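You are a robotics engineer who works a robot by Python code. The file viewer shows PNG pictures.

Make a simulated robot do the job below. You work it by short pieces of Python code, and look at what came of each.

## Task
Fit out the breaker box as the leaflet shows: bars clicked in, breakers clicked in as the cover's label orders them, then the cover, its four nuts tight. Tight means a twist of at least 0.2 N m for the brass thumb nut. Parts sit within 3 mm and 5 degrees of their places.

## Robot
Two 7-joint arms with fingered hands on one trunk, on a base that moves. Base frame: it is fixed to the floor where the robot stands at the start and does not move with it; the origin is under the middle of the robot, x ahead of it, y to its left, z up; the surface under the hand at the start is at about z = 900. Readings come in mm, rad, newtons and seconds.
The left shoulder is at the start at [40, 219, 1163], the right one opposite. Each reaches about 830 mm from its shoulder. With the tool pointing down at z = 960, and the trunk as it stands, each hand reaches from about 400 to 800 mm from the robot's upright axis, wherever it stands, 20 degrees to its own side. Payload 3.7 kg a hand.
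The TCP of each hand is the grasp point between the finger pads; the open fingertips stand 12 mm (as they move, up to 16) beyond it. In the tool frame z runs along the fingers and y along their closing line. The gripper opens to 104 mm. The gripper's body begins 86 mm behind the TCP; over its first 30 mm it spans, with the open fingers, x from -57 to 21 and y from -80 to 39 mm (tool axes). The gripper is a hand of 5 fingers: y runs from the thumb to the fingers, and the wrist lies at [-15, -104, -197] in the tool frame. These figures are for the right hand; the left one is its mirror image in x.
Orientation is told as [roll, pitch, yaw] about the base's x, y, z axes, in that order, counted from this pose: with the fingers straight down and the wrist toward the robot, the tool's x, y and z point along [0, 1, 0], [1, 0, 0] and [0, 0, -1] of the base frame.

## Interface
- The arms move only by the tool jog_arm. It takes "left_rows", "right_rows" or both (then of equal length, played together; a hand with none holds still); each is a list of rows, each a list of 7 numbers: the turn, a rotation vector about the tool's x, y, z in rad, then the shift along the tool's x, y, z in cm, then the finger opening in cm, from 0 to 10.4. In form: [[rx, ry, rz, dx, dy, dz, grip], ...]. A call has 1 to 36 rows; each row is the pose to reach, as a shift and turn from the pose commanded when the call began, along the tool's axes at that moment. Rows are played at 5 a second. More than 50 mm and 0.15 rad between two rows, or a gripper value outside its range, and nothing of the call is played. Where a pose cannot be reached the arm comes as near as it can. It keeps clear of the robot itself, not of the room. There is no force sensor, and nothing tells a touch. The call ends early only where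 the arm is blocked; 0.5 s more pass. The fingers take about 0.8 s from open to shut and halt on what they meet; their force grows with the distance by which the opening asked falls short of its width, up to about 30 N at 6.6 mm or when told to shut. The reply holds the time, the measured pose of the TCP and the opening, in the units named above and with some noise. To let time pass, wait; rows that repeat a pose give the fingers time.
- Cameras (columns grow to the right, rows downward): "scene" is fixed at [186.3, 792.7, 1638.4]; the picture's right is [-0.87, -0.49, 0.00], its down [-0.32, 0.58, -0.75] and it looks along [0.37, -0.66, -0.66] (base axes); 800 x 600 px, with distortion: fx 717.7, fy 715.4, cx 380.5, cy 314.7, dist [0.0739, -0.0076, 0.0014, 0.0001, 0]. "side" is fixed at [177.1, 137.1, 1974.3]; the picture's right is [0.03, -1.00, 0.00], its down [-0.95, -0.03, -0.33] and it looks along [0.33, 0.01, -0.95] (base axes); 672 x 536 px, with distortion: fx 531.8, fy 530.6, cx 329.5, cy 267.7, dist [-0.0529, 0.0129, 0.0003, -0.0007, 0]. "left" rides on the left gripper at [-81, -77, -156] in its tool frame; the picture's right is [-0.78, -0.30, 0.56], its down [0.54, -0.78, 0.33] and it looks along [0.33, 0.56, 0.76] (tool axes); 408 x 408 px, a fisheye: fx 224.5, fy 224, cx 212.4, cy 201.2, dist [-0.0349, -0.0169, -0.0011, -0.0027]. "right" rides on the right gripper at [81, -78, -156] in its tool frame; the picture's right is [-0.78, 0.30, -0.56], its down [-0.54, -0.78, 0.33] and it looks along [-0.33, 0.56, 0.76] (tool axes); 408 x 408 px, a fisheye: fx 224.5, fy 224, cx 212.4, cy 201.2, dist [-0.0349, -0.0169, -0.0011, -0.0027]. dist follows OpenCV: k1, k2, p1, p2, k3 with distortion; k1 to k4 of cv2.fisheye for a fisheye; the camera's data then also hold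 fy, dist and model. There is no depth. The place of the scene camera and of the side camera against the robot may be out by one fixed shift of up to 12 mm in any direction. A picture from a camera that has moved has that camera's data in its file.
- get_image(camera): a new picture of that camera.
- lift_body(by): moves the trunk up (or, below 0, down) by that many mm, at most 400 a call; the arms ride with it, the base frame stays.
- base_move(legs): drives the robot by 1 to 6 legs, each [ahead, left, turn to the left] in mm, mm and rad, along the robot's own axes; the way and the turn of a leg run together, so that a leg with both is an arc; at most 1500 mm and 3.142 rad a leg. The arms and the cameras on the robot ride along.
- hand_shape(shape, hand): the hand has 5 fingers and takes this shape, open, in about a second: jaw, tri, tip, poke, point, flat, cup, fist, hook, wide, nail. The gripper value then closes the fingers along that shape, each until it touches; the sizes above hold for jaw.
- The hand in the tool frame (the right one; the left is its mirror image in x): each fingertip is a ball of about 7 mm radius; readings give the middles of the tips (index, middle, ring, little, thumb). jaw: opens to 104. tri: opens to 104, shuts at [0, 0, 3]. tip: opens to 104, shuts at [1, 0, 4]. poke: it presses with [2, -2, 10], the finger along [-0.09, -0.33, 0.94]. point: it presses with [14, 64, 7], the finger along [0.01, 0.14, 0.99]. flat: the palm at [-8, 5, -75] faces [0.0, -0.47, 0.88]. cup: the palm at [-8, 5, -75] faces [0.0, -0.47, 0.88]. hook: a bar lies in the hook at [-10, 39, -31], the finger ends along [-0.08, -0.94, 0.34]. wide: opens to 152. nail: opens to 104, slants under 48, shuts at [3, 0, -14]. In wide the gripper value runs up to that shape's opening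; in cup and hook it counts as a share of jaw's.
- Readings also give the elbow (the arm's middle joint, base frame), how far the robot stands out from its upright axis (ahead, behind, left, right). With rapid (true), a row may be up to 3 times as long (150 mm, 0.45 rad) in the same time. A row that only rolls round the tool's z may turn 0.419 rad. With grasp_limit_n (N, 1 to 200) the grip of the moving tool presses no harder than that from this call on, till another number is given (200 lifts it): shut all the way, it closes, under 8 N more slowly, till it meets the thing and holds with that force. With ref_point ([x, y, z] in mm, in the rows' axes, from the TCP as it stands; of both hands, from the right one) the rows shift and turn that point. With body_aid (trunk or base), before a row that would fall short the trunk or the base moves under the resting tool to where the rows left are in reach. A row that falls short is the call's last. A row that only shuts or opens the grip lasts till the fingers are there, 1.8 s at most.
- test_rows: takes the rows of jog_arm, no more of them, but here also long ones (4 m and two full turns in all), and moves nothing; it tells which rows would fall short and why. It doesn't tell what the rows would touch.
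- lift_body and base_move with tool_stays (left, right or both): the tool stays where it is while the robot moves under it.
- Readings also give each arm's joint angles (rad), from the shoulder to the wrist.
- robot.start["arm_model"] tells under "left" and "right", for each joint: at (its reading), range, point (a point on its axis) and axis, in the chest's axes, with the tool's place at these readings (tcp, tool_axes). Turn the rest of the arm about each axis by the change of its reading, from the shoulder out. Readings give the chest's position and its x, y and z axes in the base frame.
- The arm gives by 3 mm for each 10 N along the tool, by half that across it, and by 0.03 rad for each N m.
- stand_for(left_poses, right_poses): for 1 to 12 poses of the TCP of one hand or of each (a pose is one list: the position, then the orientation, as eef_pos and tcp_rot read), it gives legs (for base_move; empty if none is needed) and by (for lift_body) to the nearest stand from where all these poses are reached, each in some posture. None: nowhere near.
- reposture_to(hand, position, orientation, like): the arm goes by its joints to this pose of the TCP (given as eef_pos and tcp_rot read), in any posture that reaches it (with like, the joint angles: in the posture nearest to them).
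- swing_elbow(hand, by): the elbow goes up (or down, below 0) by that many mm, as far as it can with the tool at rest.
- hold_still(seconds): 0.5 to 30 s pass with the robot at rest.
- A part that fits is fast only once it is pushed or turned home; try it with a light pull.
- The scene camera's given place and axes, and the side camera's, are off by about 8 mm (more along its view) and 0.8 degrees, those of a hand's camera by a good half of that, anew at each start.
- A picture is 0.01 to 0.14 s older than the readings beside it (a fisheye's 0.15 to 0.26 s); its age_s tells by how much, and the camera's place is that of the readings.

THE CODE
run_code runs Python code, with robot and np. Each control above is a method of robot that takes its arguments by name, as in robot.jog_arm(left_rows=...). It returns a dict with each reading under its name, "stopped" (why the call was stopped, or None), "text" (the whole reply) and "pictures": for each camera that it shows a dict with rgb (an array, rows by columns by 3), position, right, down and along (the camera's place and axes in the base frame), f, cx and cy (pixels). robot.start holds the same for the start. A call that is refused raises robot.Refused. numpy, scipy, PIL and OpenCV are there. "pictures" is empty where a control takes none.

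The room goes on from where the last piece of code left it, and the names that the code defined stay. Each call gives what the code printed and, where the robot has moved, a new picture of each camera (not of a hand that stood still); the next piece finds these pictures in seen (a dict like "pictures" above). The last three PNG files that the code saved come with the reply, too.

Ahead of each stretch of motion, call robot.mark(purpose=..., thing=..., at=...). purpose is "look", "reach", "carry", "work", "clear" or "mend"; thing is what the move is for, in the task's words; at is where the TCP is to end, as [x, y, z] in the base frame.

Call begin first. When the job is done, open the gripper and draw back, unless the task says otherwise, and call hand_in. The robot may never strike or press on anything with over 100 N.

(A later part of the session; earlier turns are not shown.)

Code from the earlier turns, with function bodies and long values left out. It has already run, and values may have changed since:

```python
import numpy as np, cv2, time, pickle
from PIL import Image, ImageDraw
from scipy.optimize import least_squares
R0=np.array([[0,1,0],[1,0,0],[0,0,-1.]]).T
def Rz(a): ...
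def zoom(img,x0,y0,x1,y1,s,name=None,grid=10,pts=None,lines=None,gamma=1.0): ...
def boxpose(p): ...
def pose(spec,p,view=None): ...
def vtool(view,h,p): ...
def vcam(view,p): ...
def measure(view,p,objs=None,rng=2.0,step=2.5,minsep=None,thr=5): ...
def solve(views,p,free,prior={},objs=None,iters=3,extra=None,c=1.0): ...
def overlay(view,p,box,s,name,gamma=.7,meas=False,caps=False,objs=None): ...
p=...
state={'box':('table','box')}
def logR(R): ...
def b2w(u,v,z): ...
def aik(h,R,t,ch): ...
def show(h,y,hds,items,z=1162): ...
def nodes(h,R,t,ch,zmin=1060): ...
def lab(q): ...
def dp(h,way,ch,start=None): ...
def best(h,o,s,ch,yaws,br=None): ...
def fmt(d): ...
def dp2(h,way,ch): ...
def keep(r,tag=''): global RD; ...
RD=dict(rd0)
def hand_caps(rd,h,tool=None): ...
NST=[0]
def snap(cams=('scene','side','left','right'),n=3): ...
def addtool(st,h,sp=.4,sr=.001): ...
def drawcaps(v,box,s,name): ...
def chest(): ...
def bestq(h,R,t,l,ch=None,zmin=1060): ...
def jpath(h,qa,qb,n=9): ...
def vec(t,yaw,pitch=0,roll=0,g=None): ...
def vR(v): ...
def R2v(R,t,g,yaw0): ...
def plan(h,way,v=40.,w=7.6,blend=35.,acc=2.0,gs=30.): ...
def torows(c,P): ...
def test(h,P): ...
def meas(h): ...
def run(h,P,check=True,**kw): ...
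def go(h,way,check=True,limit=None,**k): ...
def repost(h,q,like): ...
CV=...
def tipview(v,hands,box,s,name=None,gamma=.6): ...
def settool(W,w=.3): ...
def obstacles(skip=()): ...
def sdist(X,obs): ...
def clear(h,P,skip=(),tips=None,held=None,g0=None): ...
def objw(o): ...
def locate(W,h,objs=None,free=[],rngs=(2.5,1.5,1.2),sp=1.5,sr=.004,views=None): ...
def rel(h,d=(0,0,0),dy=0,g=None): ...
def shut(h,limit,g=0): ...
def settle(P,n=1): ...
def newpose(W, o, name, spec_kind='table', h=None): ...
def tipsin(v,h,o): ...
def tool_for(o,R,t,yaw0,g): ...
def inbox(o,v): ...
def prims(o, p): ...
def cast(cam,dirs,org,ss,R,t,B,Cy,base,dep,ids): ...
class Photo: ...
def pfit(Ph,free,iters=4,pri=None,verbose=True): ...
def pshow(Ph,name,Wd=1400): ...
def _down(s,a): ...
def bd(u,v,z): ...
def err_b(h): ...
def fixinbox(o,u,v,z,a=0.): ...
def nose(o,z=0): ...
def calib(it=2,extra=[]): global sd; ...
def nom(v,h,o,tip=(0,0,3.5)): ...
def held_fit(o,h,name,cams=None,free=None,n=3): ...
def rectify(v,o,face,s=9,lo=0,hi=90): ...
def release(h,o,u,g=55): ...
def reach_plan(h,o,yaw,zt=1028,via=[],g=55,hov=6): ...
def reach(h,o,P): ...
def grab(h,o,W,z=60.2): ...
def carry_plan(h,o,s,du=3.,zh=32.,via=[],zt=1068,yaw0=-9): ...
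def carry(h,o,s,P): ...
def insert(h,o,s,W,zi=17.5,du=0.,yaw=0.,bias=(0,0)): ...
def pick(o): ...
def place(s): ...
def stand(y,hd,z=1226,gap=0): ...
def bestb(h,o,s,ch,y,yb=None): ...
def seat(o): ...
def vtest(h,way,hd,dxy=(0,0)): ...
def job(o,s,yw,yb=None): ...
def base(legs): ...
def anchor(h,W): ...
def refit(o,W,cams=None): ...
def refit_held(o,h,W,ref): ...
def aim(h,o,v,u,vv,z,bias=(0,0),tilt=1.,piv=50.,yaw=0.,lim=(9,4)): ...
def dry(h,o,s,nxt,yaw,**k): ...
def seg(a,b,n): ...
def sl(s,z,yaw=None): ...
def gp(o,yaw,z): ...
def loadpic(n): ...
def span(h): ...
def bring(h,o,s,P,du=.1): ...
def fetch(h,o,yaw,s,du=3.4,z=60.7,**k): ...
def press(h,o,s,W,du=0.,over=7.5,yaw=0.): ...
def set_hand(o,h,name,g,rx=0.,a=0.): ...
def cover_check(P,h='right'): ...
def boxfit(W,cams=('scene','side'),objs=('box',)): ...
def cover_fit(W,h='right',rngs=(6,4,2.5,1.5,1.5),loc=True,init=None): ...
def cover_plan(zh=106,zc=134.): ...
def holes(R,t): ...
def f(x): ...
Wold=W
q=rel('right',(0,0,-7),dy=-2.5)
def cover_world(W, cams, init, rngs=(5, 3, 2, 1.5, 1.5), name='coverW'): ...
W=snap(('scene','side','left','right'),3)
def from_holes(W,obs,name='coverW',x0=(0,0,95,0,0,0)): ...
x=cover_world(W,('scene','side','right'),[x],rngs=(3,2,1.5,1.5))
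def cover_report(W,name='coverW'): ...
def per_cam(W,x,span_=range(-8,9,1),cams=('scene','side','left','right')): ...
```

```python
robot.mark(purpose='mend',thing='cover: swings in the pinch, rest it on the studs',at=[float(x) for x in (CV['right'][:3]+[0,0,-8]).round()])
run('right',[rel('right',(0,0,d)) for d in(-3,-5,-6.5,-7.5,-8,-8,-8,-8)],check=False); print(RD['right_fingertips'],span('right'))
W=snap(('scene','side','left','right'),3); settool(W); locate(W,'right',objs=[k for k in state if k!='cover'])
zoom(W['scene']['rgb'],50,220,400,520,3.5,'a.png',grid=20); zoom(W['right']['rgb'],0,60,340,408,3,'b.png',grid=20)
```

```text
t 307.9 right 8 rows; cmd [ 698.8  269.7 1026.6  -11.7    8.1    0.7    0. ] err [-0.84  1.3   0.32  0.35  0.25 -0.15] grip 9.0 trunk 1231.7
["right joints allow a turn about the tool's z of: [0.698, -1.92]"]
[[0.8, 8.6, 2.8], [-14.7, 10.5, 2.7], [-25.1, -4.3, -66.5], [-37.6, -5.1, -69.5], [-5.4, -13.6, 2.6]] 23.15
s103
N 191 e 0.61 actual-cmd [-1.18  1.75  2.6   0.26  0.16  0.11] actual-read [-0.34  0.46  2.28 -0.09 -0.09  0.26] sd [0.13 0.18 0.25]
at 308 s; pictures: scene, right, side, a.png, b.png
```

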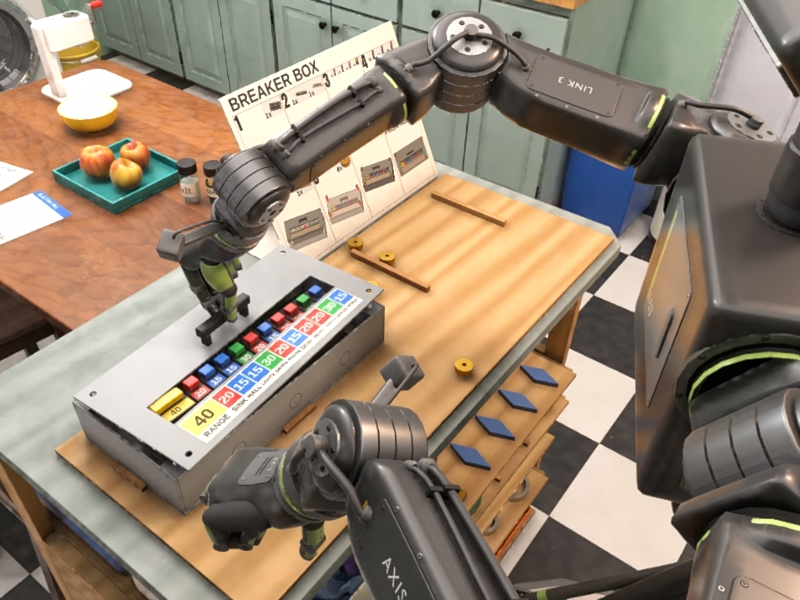

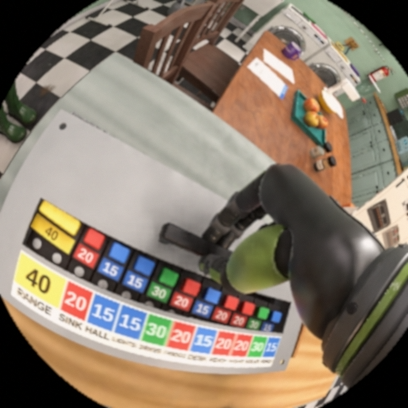

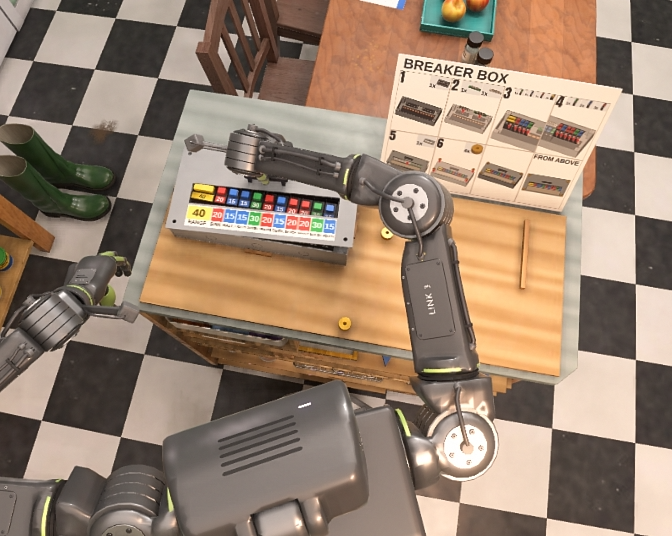

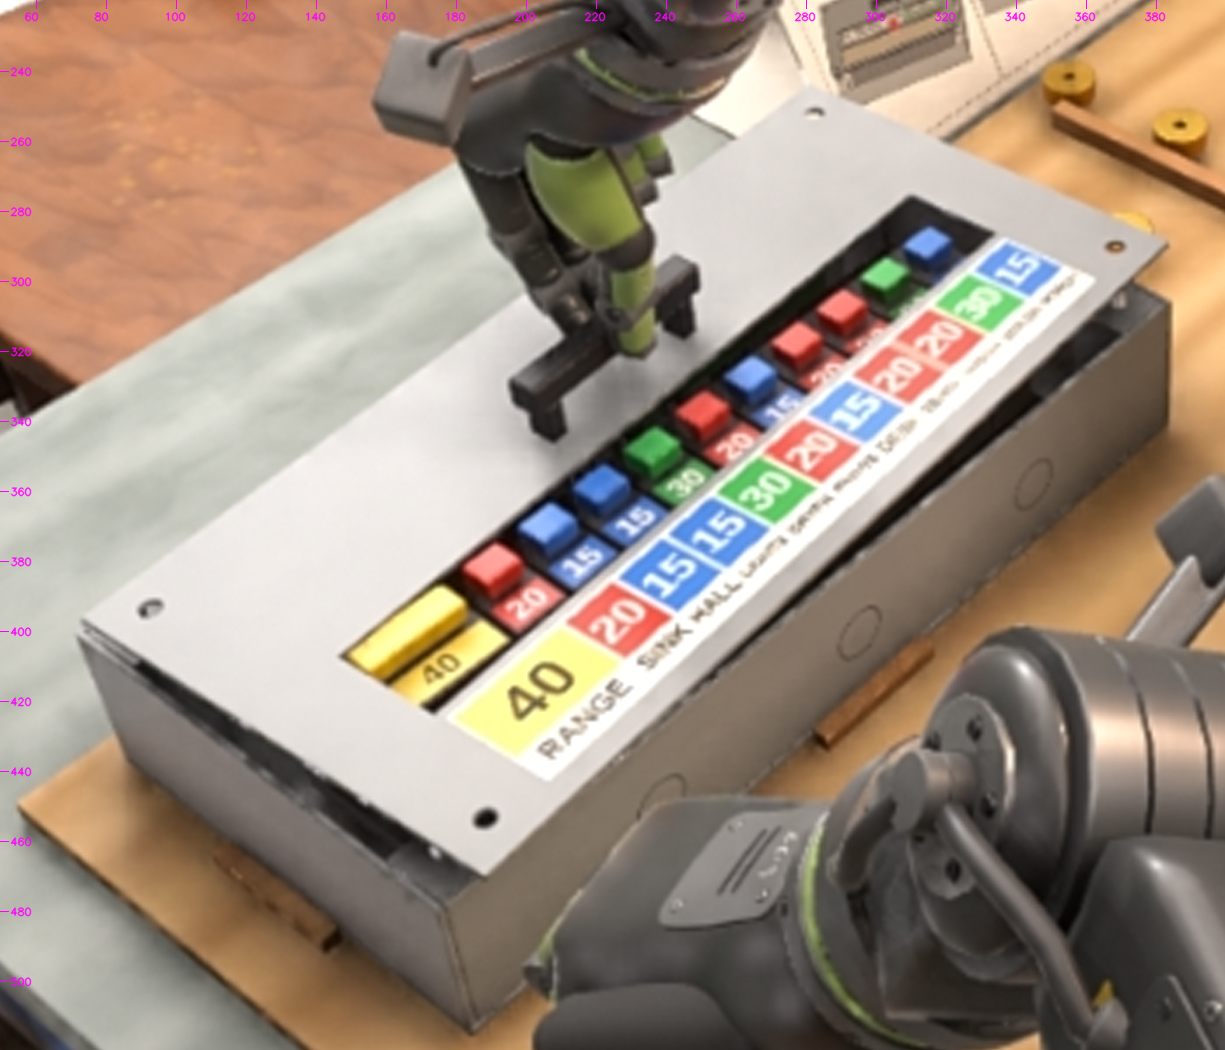

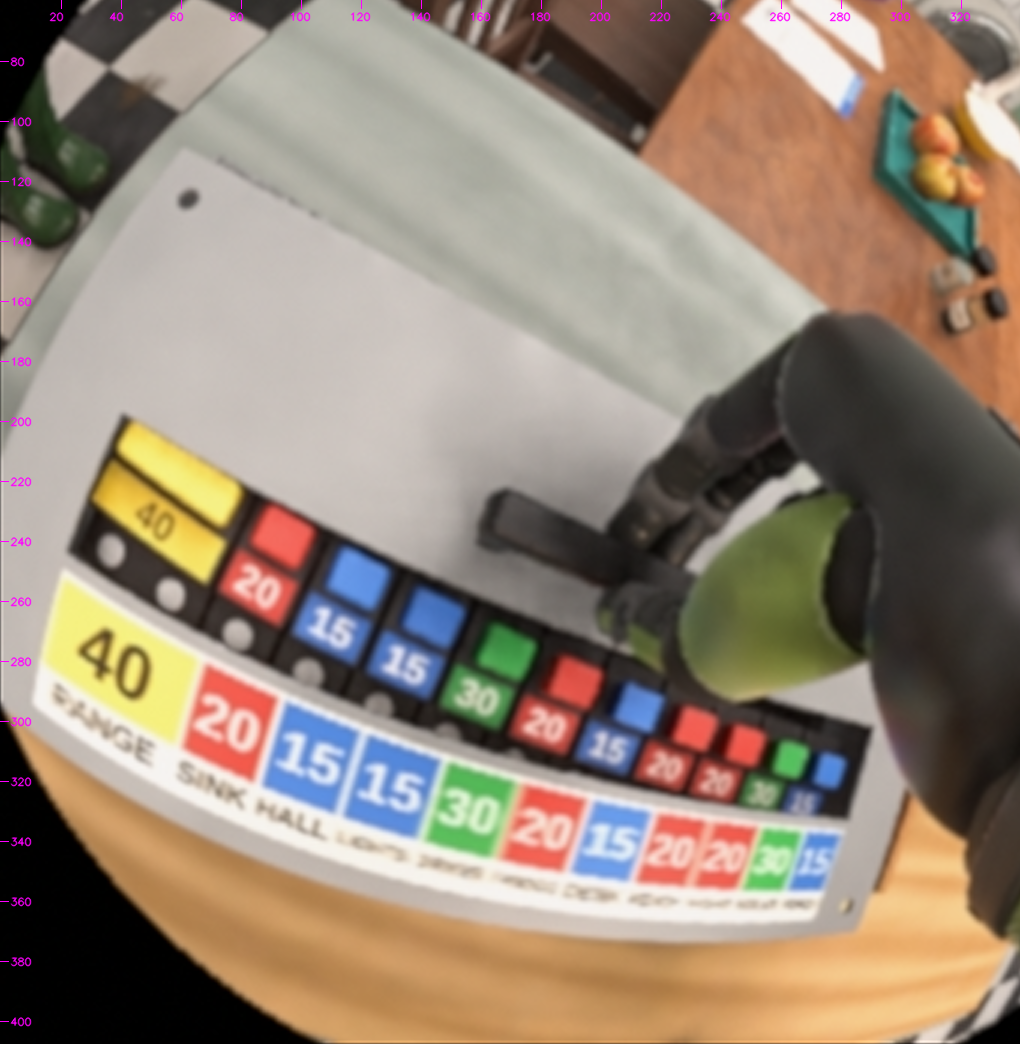

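```python
x=from_holes(W,{'scene':{(-1,1):(92.7,393.5),(-1,-1):(188.2,453.3),(1,1):(282.5,251.5),(1,-1):(368.3,290)},'right':{(-1,1):(62.5,126),(1,-1):(282,361.5)}})
o2=per_cam(W,x,[0])
x=cover_world(W,('scene','side','right'),[x],rngs=(2.5,2,1.5,1.5)); cover_report(W)
overlay(W['scene'],p,(50,220,400,520),3.5,'a.png'); overlay(W['left'],p,(200,0,408,170),6,'b.png')
bb=[p['box.x'],p['box.y'],p['box.a']]; b0=bb; boxfit(W); p['box.x'],p['box.y'],p['box.a']=bb
```

```text
holes [ 3.44 -3.43 88.96  3.72 -0.01 -0.11] [-0.1 -0.1  0.4  0.  -0.5  0.2 -0.1 -0.2  0.3 -0.1 -0.3  0.6]
scene 0.106 344 0.57 [ 3.   -4.18 89.29  3.64  0.16 -0.03]
side 0.127 96 0.44 [ 3.77 -3.92 88.73  3.64 -0.29 -0.03]
left 0.193 123 0.64 [ 3.41 -3.83 89.7   3.52  0.79 -0.42]
right 0.184 281 0.35 [ 4.01 -3.65 89.38  3.91  0.05  0.21]
('scene', 'side', 'right') N 719 e 0.58 uvz [ 3.33 -3.81 88.91] yaw rx ry [ 3.73  0.2  -0.  ]
tips on cover [array([-2.2, 40.5, 28.5]), array([13.4, 40.7, 28.1]), array([ 1.6, 18.1, 31.9])]
corners z [88.6, 89.2, 88.6, 89.2]
in hand [  6.13 -26.87 -36.77] [ 6.12  8.28 -1.64]
hole offsets {(-1, -1): [8.8, -15.0, 88.6], (-1, 1): [-1.4, -15.3, 89.2], (1, -1): [8.1, 7.7, 88.6], (1, 1): [-2.2, 7.3, 89.2]}
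('scene', 'side') 266 0.6 du dv [0.11 0.18] da -0.031
at 308 s; pictures: a.png, b.png
```

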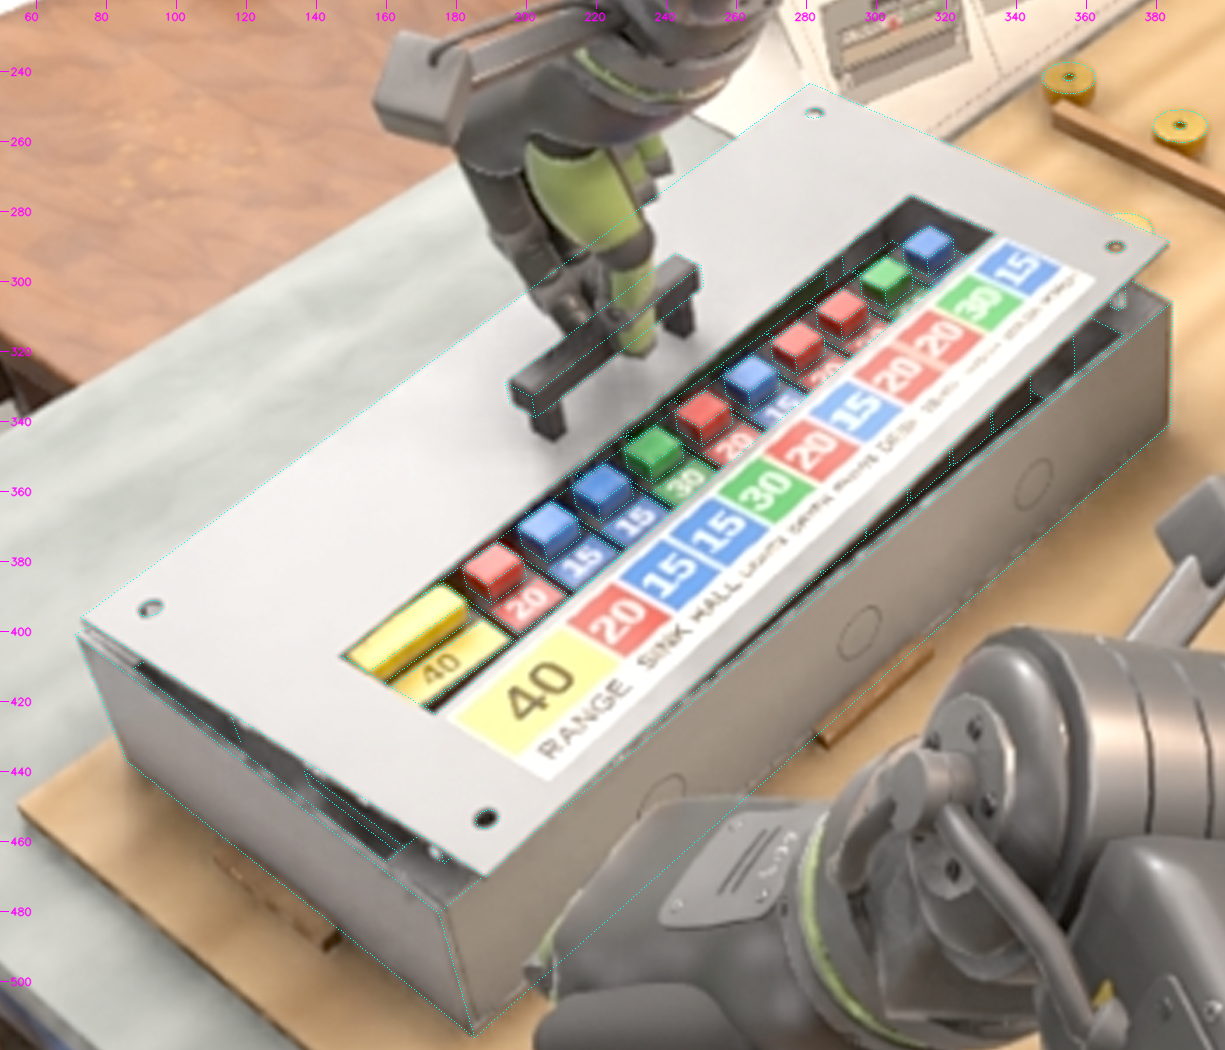

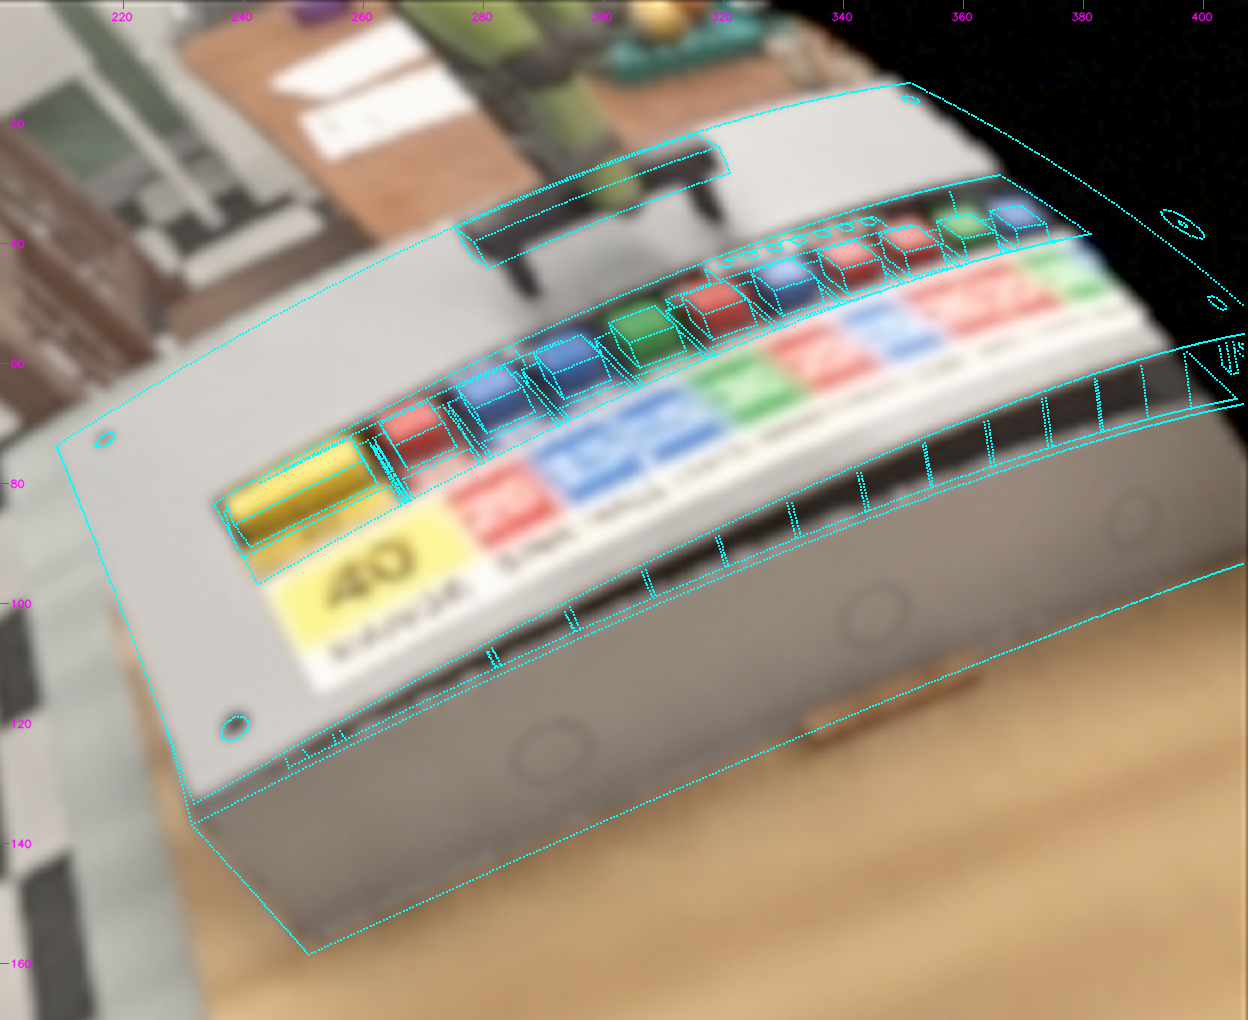

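```python
robot.mark(purpose='mend',thing='cover: grip the handle anew',at=[float(x) for x in b2w(1,27,117).round()])
RCw,tCw=pose(('box','coverW'),p); xW=x.copy()
state['cover']=set_hand('cover','right','coverH0',[0,p['hv'],24.5],rx=8.)
qn=tool_for('cover',RCw,tCw,-9,0); state['cover']=('box','coverW')
qn[:3]-=np.array([-.5,.6,-.2]); print(qn.round(1),CV['right'].round(1))
q1=rel('right',(0,0,2.),g=27); qn[6]=27
run('right',[q1],check=False)
run('right',settle(plan('right',[qn],v=4,w=2.5),1),check=False); print(RD['right_fingertips'])
W=snap(('scene','side','right'),3); settool(W); locate(W,'right',objs=[k for k in state if k!='cover'])
x=cover_world(W,('scene','side','right'),[xW],rngs=(2.5,2,1.5,1.5)); print(nom(W['right'],'right','cover')[:2])
overlay(W['right'],p,(130,170,280,300),7,'a.png',objs=['cover'])
```

```text
[ 696.5  268.8 1024.8   -5.4    7.8   -0.     0. ] [ 698.8  269.7 1026.6  -11.7    8.1    0.7    0. ]
t 308.6 right 1 rows; cmd [ 698.8  269.7 1028.6  -11.7    8.1    0.7   27. ] err [-1.04  0.4  -1.18  0.18  0.08  0.02] grip 18.6 trunk 1231.7
["right joints allow a turn about the tool's z of: [0.873, -1.92]"]
t 309.9 right 6 rows; cmd [ 696.5  268.8 1024.8   -5.4    7.8   -0.    27. ] err [-0.57 -1.17 -0.82 -0.01  0.28  0.  ] grip 26.7 trunk 1231.7
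["right joints allow a turn about the tool's z of: [0.873, -1.92]"]
[[7.5, 20.5, 3.8], [-9.2, 20.9, 4.1], [-25.1, -6.7, -55.0], [-36.3, -9.1, -61.8], [0.3, -21.5, 3.5]]
s104
N 174 e 0.45 actual-cmd [-1.58  0.05 -0.07 -0.08  0.02 -0.01] actual-read [-1.01  1.21  0.76 -0.06 -0.26 -0.01] sd [0.15 0.13 0.24]
('scene', 'side', 'right') N 796 e 0.58 uvz [ 3.43 -4.62 89.24] yaw rx ry [ 3.52  0.22 -0.04]
(array([ 0.52, 30.19, 24.29]), np.float64(0.14319789784233727))
at 310 s; pictures: scene, right, side, a.png
```

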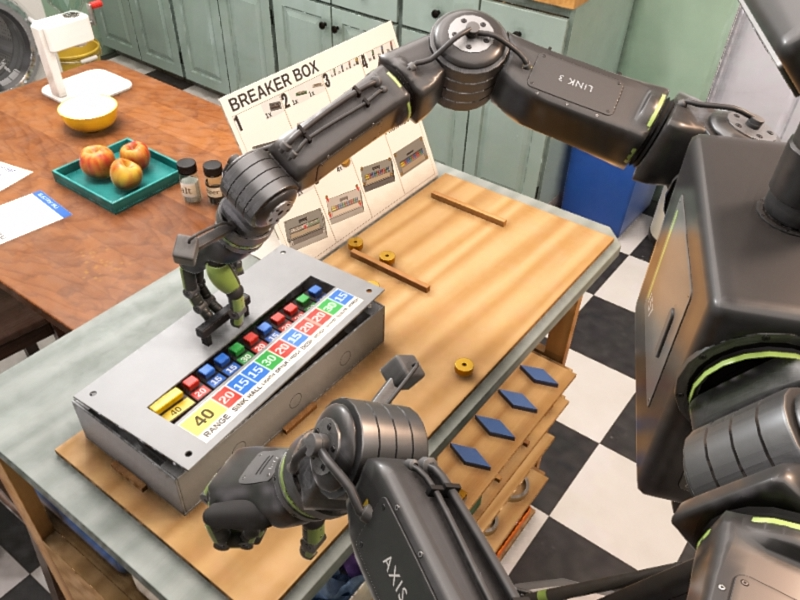

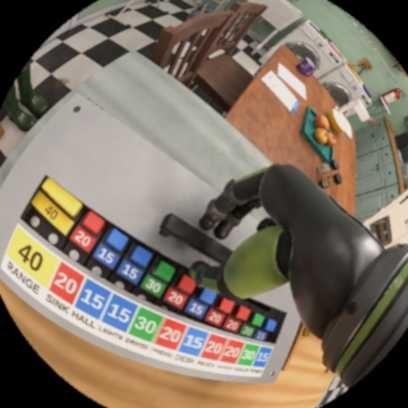

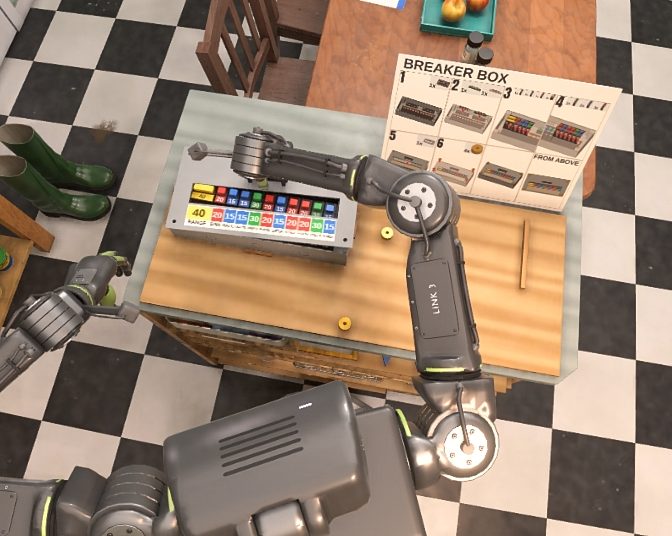

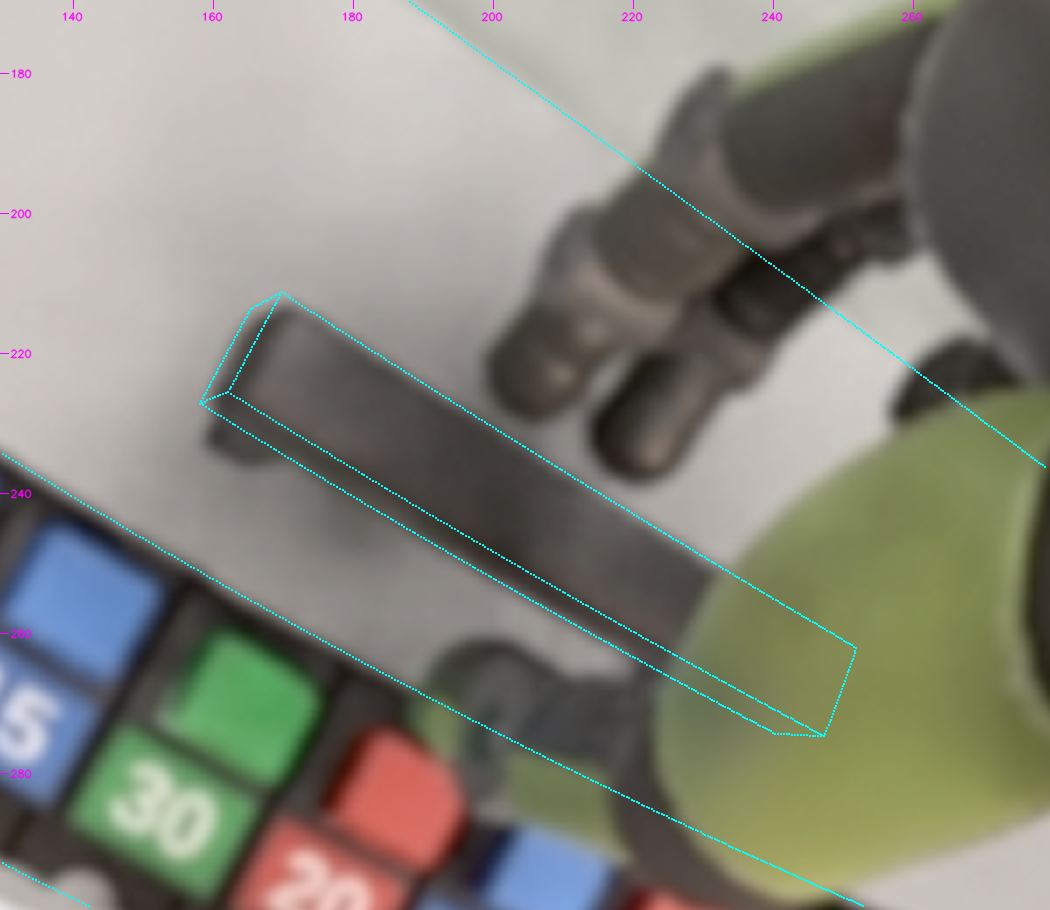

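```python
run('right',[rel('right',(0,0,0),g=6.5)],check=False); print(RD['right_fingertips'],span('right'))
W=snap(('scene','side','right'),3); settool(W); locate(W,'right',objs=[k for k in state if k!='cover'])
x=cover_world(W,('scene','side','right'),[x],rngs=(2.5,2,1.5,1.5)); cover_report(W)
```

```text
t 311.0 right 1 rows; cmd [ 696.5  268.8 1024.8   -5.4    7.8   -0.     6.5] err [-0.07  0.13 -1.72 -0.13  0.16  0.  ] grip 8.8 trunk 1231.7
["right joints allow a turn about the tool's z of: [0.873, -1.92]"]
[[9.6, 11.5, 3.8], [-7.7, 10.6, 4.5], [-24.6, -7.4, -58.9], [-35.7, -8.2, -65.6], [-0.3, -11.6, 3.2]] 22.65
s105
N 182 e 0.38 actual-cmd [-1.59  1.   -0.51 -0.2  -0.06 -0.05] actual-read [-1.52  0.87  1.21 -0.07 -0.22 -0.05] sd [0.14 0.12 0.23]
('scene', 'side', 'right') N 796 e 0.57 uvz [ 3.39 -4.7  89.2 ] yaw rx ry [ 3.47  0.17 -0.07]
tips on cover [array([-10. ,  41.5,  22. ]), array([ 7.3, 40.5, 21.5]), array([-0.1, 18.7, 25.8])]
corners z [88.7, 89.3, 89.1, 89.7]
in hand [  0.38 -26.58 -31.34] [-0.07  7.91 -0.01]
hole offsets {(-1, -1): [8.5, -15.1, 88.8], (-1, 1): [-1.1, -15.4, 89.2], (1, -1): [7.9, 6.0, 89.2], (1, 1): [-1.7, 5.7, 89.6]}
at 311 s; pictures: scene, right, side
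```

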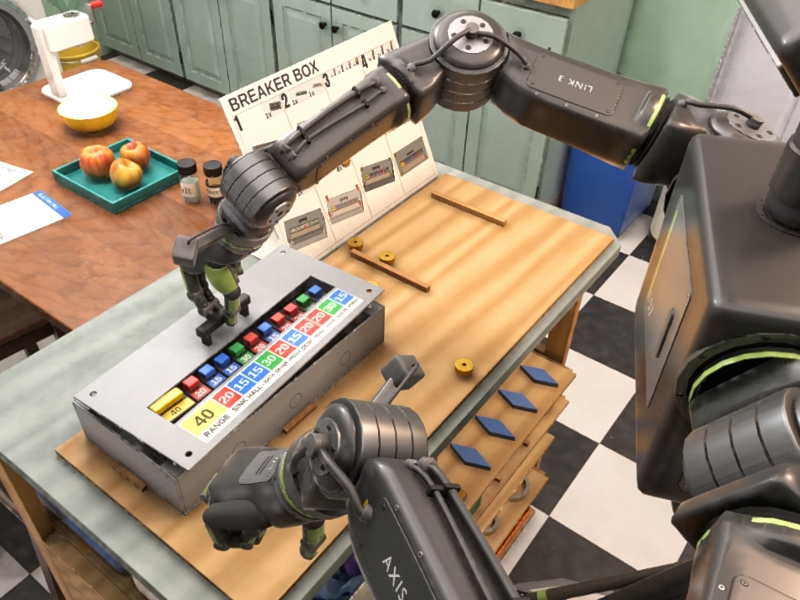

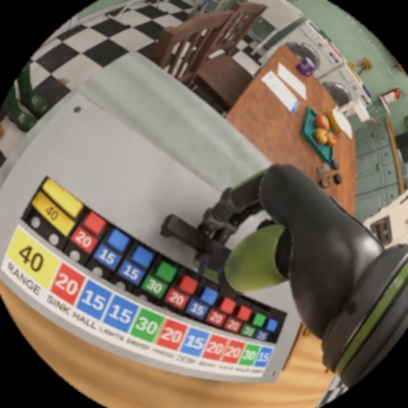

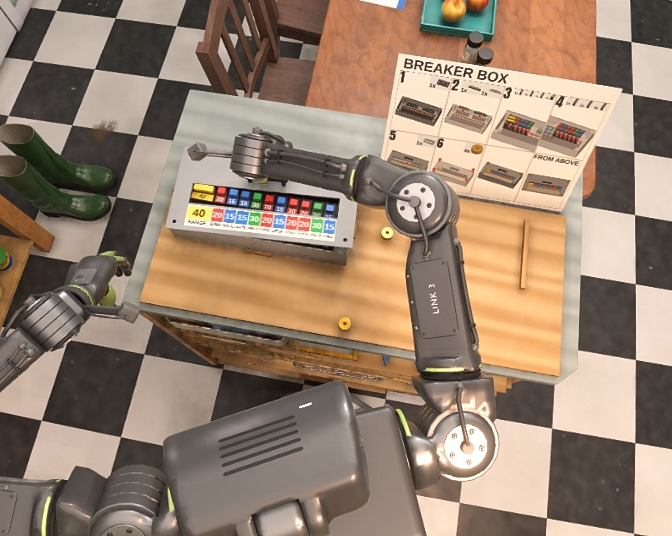

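```python
robot.mark(purpose='carry',thing='cover',at=[float(x) for x in b2w(0,30.4,97).round()])
c=CV['right'].copy(); q=aim('right','cover',W['right'],0,0,96.,lim=(9,4.5)); q[4]+=2; print((q-c).round(2))
P=[]
for i in range(1,14):
    a=min(1,[0,.3,.75,1][min(i,3)]); s=np.clip((i-2)/10,0,1); s=s*s*(3-2*s)
    r=c+(q-c)*np.array([s,s,a,s,a,a,0]); P.append(r)
run('right',P,check=False); print(RD['right_fingertips'],span('right'))
W=snap(('scene','side','left','right'),3); settool(W); locate(W,'right',objs=[k for k in state if k!='cover'])
x=cover_world(W,('scene','side','right'),[[0,0,96,a,r,0] for a in(-1,1) for r in(-2,1)],rngs=(4,2.5,2,1.5,1.5)); cover_report(W)
o2=per_cam(W,x,[0])
```

```text
[ 4.98  0.63  6.71 -3.46  2.17  0.07  0.  ]
t 313.8 right 13 rows; cmd [ 701.4  269.4 1031.5   -8.8   10.     0.1    6.5] err [-2.15 -0.3  -0.53  0.24 -0.17 -0.29] grip 8.8 trunk 1231.7
["right joints allow a turn about the tool's z of: [0.698, -1.745]"]
[[9.4, 10.1, 4.8], [-9.1, 10.6, 3.7], [-25.3, -4.2, -64.8], [-37.0, -6.4, -70.2], [0.4, -12.8, 3.1]] 23.15
s106
N 252 e 0.66 actual-cmd [-1.32  0.58  0.43  0.12 -0.25 -0.27] actual-read [ 0.83  0.88  0.96 -0.11 -0.09  0.02] sd [0.16 0.16 0.33]
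('scene', 'side', 'right') N 524 e 0.91 uvz [ 0.65 -0.29 91.39] yaw rx ry [ 2.61 -0.35  0.35]
tips on cover [array([-8.3, 40.5, 26.7]), array([10.2, 40.5, 27.8]), array([-0.3, 17.9, 32.1])]
corners z [93.1, 92.0, 90.8, 89.7]
in hand [  0.23 -25.21 -37.72] [2.23 9.36 0.18]
hole offsets {(-1, -1): [4.4, -8.1, 92.9], (-1, 1): [-2.8, -8.3, 92.0], (1, -1): [4.1, 7.7, 90.8], (1, 1): [-3.1, 7.6, 89.8]}
scene 0.124 356 0.62 [ 1.49 -2.04 90.04  3.16  0.14  0.02]
side 0.111 96 0.51 [ 3.07 -1.85 90.53  2.92 -0.24 -0.32]
left 0.21 145 0.74 [ 3.13 -1.85 90.05  3.04  1.    0.39]
right 0.168 319 0.33 [ 2.8  -1.2  89.01  3.11  0.01 -0.09]
at 314 s; pictures: scene, right, side
```

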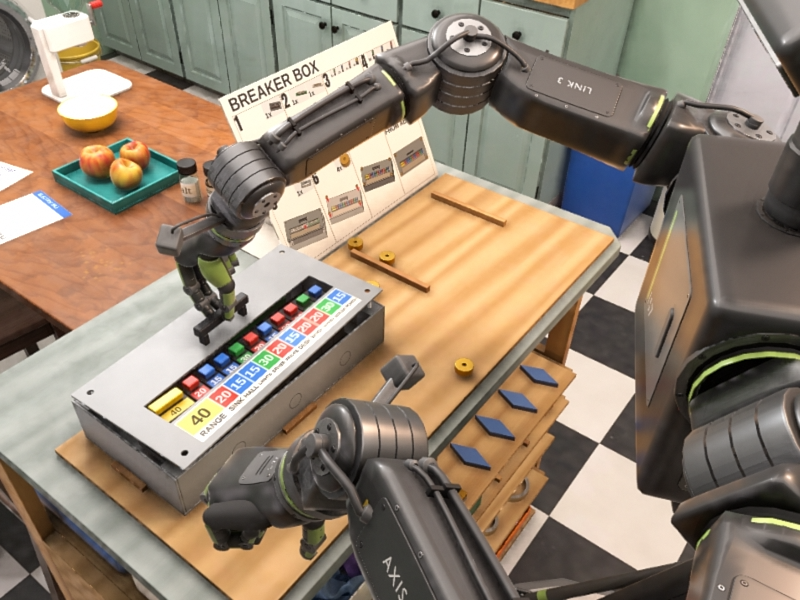

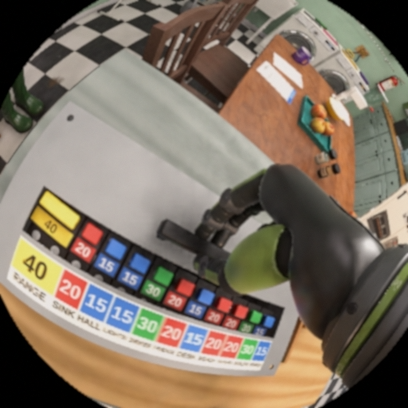

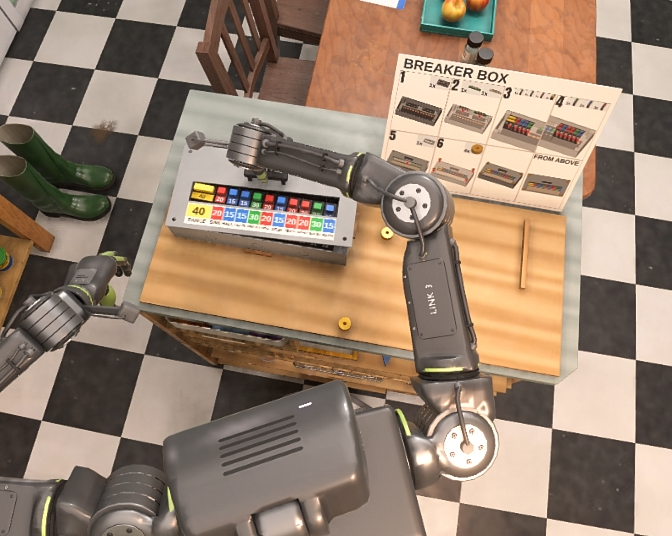

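```python
x=cover_world(W,('scene','side','right'),[[2.5,-1.6,89.2,3.1,0,0]],rngs=(2.5,2,1.5,1.5)); cover_report(W)
robot.mark(purpose='mend',thing='cover: grip the handle anew',at=[float(x) for x in b2w(1,28.5,117).round()])
RCw,tCw=pose(('box','coverW'),p); xW=x.copy()
state['cover']=set_hand('cover','right','coverH0',[0,p['hv'],24.9],rx=2.)
qn=tool_for('cover',RCw,tCw,-9,27); state['cover']=('box','coverW')
qn[:3]-=np.array([-1.3,.5,0]); print(qn.round(1),CV['right'].round(1))
run('right',[rel('right',(0,0,0),g=27)],check=False)
run('right',settle(plan('right',[qn],v=4,w=3),1),check=False); print(RD['right_fingertips'])
W=snap(('scene','side','right'),3); settool(W); locate(W,'right',objs=[k for k in state if k!='cover'])
x=cover_world(W,('scene','side','right'),[xW],rngs=(2.5,2,1.5,1.5)); print(nom(W['right'],'right','cover')[:2])
```

```text
('scene', 'side', 'right') N 770 e 0.55 uvz [ 2.37 -1.25 88.94] yaw rx ry [ 3.07  0.27 -0.15]
tips on cover [array([-9.4, 42. , 28.7]), array([ 9.1, 41.8, 29.8]), array([-1.5, 19.3, 34.4])]
corners z [88.0, 88.9, 89.0, 89.9]
in hand [  1.94 -25.76 -40.31] [ 2.65  9.98 -0.4 ]
hole offsets {(-1, -1): [6.9, -10.5, 88.1], (-1, 1): [-1.6, -10.7, 88.8], (1, -1): [6.4, 8.2, 89.0], (1, 1): [-2.1, 7.9, 89.8]}
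[ 699.5  269.2 1025.1   -6.     1.7   -0.2   27. ] [ 701.4  269.4 1031.5   -8.8   10.     0.1    6.5]
t 315.3 right 1 rows; cmd [ 701.4  269.4 1031.5   -8.8   10.     0.1   27. ] err [-1.75 -0.6  -0.63  0.01 -0.17 -0.35] grip 26.1 trunk 1231.7
["right joints allow a turn about the tool's z of: [0.698, -1.745]"]
t 317.4 right 7 rows; cmd [ 699.5  269.2 1025.1   -6.     1.7   -0.2   27. ] err [-1.33 -0.48 -0.33 -0.1  -0.07 -0.19] grip 26.1 trunk 1231.8
["right joints allow a turn about the tool's z of: [1.047, -1.92]"]
[[8.2, 20.3, 4.4], [-8.0, 20.6, 4.0], [-24.9, -7.9, -55.7], [-35.9, -7.6, -62.2], [-0.6, -21.1, 2.8]]
s107
N 179 e 0.41 actual-cmd [-2.33  1.14  0.69  0.02 -0.09 -0.13] actual-read [-1.    1.62  1.02  0.12 -0.02  0.06] sd [0.15 0.13 0.23]
('scene', 'side', 'right') N 765 e 0.54 uvz [ 2.24 -1.39 89.18] yaw rx ry [ 3.11  0.3  -0.17]
(array([-0.36, 29.46, 25.34]), np.float64(-0.010805527286689572))
at 317 s; pictures: scene, right, side
```

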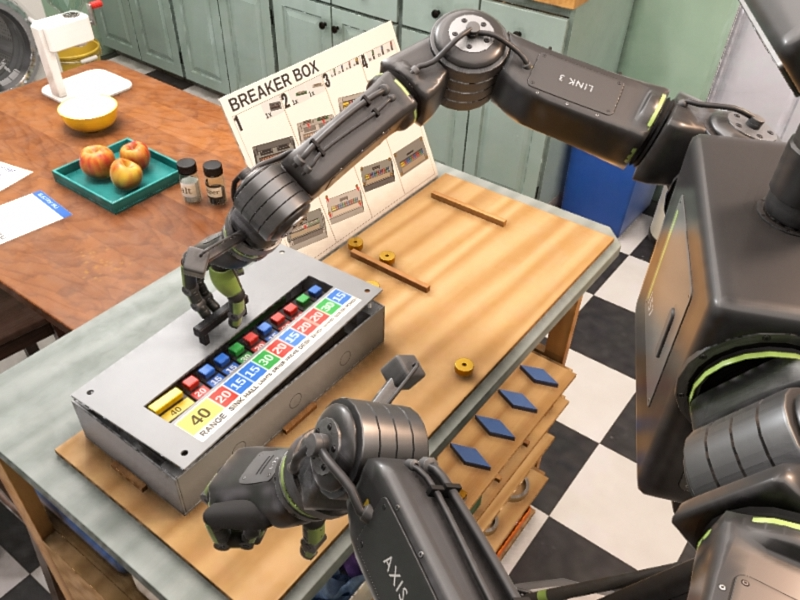

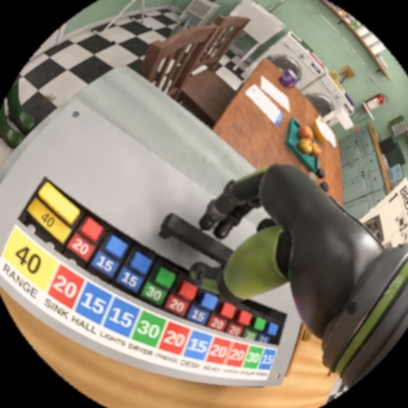

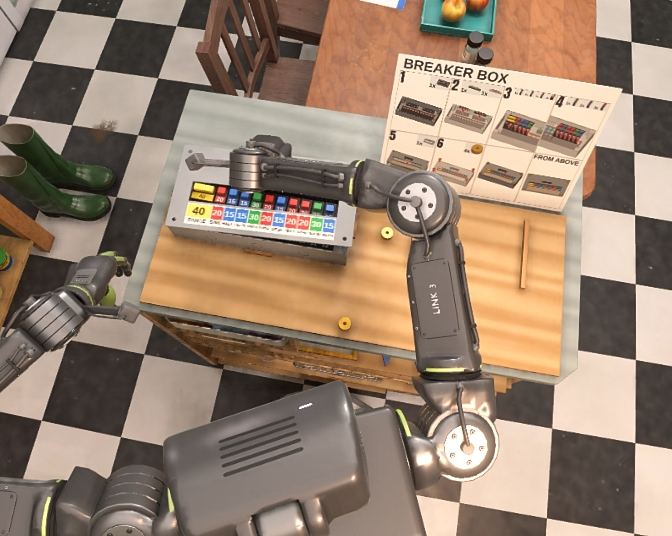

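```python
shut('right',200); print(span('right'))
W=snap(('scene','side','right'),3); settool(W); locate(W,'right',objs=[k for k in state if k!='cover'])
x=cover_world(W,('scene','side','right'),[x],rngs=(2.5,2,1.5,1.5)); cover_report(W); assert 19<span('right')<25
robot.mark(purpose='carry',thing='cover',at=[float(x) for x in b2w(0,30.4,97).round()])
c=CV['right'].copy(); q=aim('right','cover',W['right'],0,0,96.5,lim=(9,4.5)); q[4]+=6; q[:3]+=bd(0,.4,0); print((q-c).round(2))
P=[]
for i in range(1,13):
    a=[0,.25,.6,.9,1][min(i,4)]; s=np.clip((i-3)/8,0,1); s=s*s*(3-2*s)
    P.append(c+(q-c)*np.array([s,s,a,s,a,a,0]))
run('right',P,check=False); print(RD['right_fingertips'],span('right'))
W=snap(('scene','side','left','right'),3); settool(W); locate(W,'right',objs=[k for k in state if k!='cover'])
x=cover_world(W,('scene','side','right'),[[0,0,z,a,r,0] for a in(-1,1,3) for z,r in((96,-2),(95,1),(90,0))],rngs=(4,2.5,2,1.5,1.5)); cover_report(W)
o2=per_cam(W,x,[0])
```

```text
t 318.5 right 1 rows; cmd [ 699.5  269.2 1025.1   -6.     1.7   -0.2    0. ] err [-0.53 -0.38 -2.13 -0.1  -0.07 -0.19] grip 8.4 trunk 1231.8
["right joints allow a turn about the tool's z of: [1.047, -1.92]"]
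[[8.7, 11.0, 4.4], [-7.8, 11.0, 3.4], [-25.0, -6.8, -56.7], [-35.6, -8.5, -64.2], [-0.4, -11.6, 3.1]]
22.6
s108
N 191 e 0.38 actual-cmd [-1.06  1.12  0.64 -0.02 -0.07 -0.12] actual-read [-0.53  1.5   2.77  0.07 -0.    0.07] sd [0.15 0.13 0.23]
('scene', 'side', 'right') N 766 e 0.56 uvz [ 2.22 -1.43 89.09] yaw rx ry [ 3.08  0.29 -0.16]
tips on cover [array([-9.2, 41.7, 24.1]), array([ 7.3, 41.8, 25.1]), array([-0.1, 19.2, 26.2])]
corners z [88.1, 89.0, 89.2, 90.1]
in hand [  0.43 -29.88 -29.91] [0.03 1.94 0.11]
hole offsets {(-1, -1): [6.7, -10.7, 88.2], (-1, 1): [-1.8, -10.9, 89.0], (1, -1): [6.2, 8.0, 89.2], (1, 1): [-2.3, 7.8, 90.0]}
[ 2.04  0.11  7.25 -3.07  6.29  0.16  0.  ]
t 321.0 right 12 rows; cmd [ 701.6  269.3 1032.4   -9.1    8.     0.     0. ] err [-0.46 -1.38 -1.08 -0.12  0.12 -0.24] grip 5.6 trunk 1232.6
["right joints allow a turn about the tool's z of: [0.873, -1.92]"]
[[7.8, 10.2, 2.9], [-6.2, 9.8, 3.9], [-25.6, -3.9, -65.9], [-37.1, -6.5, -70.3], [1.1, -12.6, 2.9]] 22.6
s109
N 219 e 0.71 actual-cmd [-1.61 -0.05 -0.28  0.06  0.21 -0.26] actual-read [-1.15  1.33  0.79  0.18  0.09 -0.02] sd [0.17 0.16 0.33]
('scene', 'side', 'right') N 802 e 0.64 uvz [-0.21 -0.41 95.33] yaw rx ry [-0.34  1.19 -0.19]
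tips on cover [array([-6.9, 41.4, 23.9]), array([ 7.1, 41. , 23. ]), array([-0.1, 19. , 27.7])]
corners z [92.7, 96.7, 94.0, 97.9]
in hand [ -1.21 -26.79 -33.28] [-0.42  9.41  0.12]
hole offsets {(-1, -1): [-0.7, 0.6, 93.1], (-1, 1): [0.3, 0.6, 96.4], (1, -1): [-0.7, -1.5, 94.3], (1, 1): [0.2, -1.5, 97.5]}
scene 0.121 340 0.59 [-0.65 -0.46 95.56 -0.18  1.24 -0.03]
side 0.108 132 0.49 [ 0.09 -0.06 95.71 -0.28  1.26 -0.35]
left 0.207 176 0.61 [-0.08 -0.35 94.77 -0.54  1.69  0.22]
right 0.165 332 0.32 [ 0.4  -0.59 94.95 -0.44  0.97  0.05]
at 321 s; pictures: scene, right, side
```

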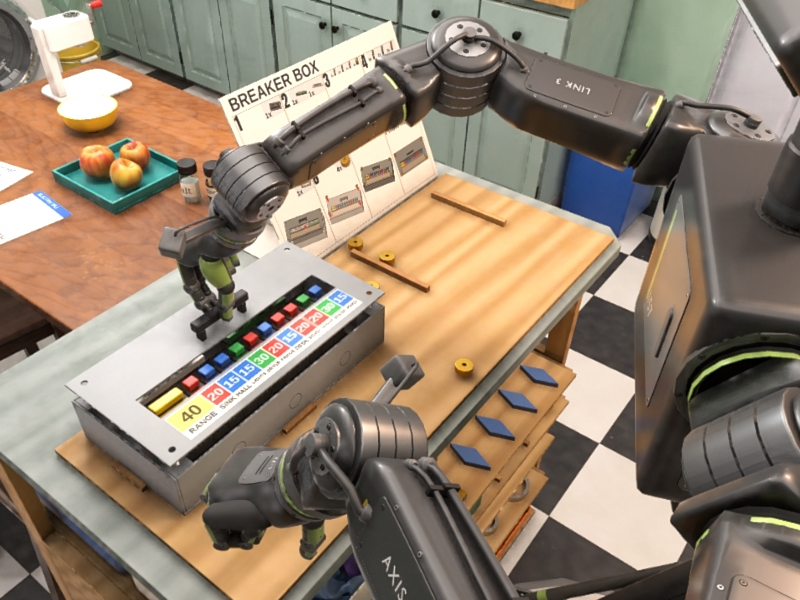

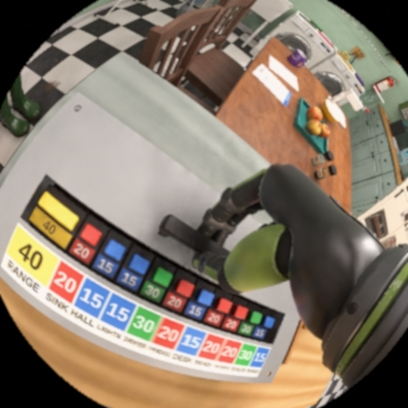

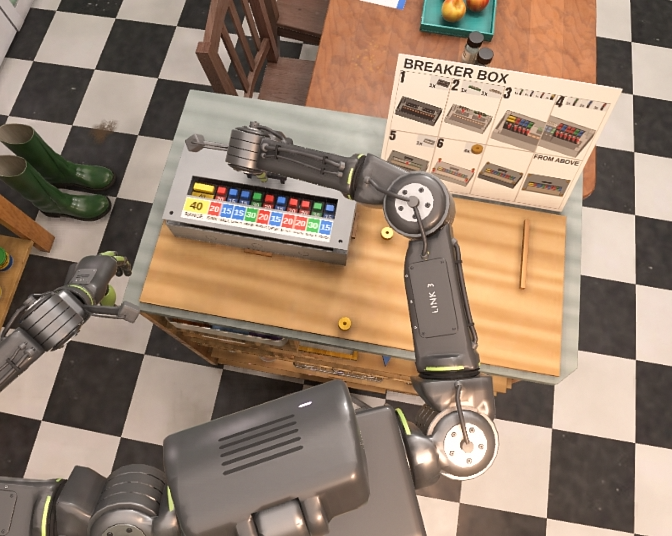

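```python
c=CV['right'].copy(); q=aim('right','cover',W['right'],0,0,95.3,yaw=-.15,lim=(3,2)); print((q-c).round(2))
P=[c+(q-c)*s-np.array([0,0,d,0,0,0,0]) for s,d in((.5,1.),(1,3.),(1,5.),(1,6.8),(1,8.4),(1,10),(1,10))]
run('right',P,check=False); print(RD['right_fingertips'],span('right'))
W=snap(('scene','side','left','right'),3); settool(W); locate(W,'right',objs=[k for k in state if k!='cover'])
x=cover_world(W,('scene','side','right'),[[0,0,z,0,0,0] for z in(85,87,89)],rngs=(3,2.5,2,1.5,1.5)); cover_report(W)
def corners_img(W,name='a.png'):
    ims=[]
    for c in('scene','side'):
        cam=vcam(W[c],p); row=[]
        for a,b in((-1,1),(1,1),(-1,-1),(1,-1)):
            u=cam.proj(b2w(a*p['su'],b*p['sv'],82)); r=20 if c=='scene' else 12.5; row.append(zoom(W[c]['rgb'],u[0]-r,u[1]-r,int(u[0]-r)+2*r,int(u[1]-r)+2*r,320/(2*r),None,grid=0,gamma=1.3))
        ims.append(np.hstack(row))
    Image.fromarray(np.vstack(ims)).save(name)
corners_img(W)
```

```text
[ 0.97 -0.35 -0.72  0.22  1.19  0.2   0.  ]
t 322.7 right 7 rows; cmd [ 702.5  268.9 1021.7   -8.9    9.2    0.2    0. ] err [-1.53  0.17 -1.95  0.24  0.08 -0.21] grip 6.3 trunk 1232.6
["right joints allow a turn about the tool's z of: [0.698, -1.745]"]
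[[9.0, 10.6, 4.3], [-10.8, 10.3, 3.7], [-25.6, -3.9, -65.9], [-37.1, -6.5, -70.3], [-0.6, -11.9, 3.5]] 22.35
s110
N 289 e 0.62 actual-cmd [-1.17  1.36 -0.41  0.2   0.1  -0.23] actual-read [ 0.36  1.19  1.54 -0.04  0.02 -0.03] sd [0.12 0.13 0.29]
('scene', 'side', 'right') N 801 e 0.64 uvz [ 0.75  0.24 85.02] yaw rx ry [-0.29 -0.44 -0.43]
tips on cover [array([-10.3,  41.3,  23. ]), array([ 9.5, 41.4, 23.5]), array([-0.4, 19.3, 27.2])]
corners z [84.3, 82.9, 87.2, 85.7]
in hand [  0.94 -26.82 -33.35] [-0.74  8.86 -0.29]
hole offsets {(-1, -1): [0.3, 1.1, 84.3], (-1, 1): [1.1, 1.1, 83.1], (1, -1): [0.3, -0.6, 87.0], (1, 1): [1.1, -0.6, 85.7]}
at 323 s; pictures: scene, right, side, a.png
```

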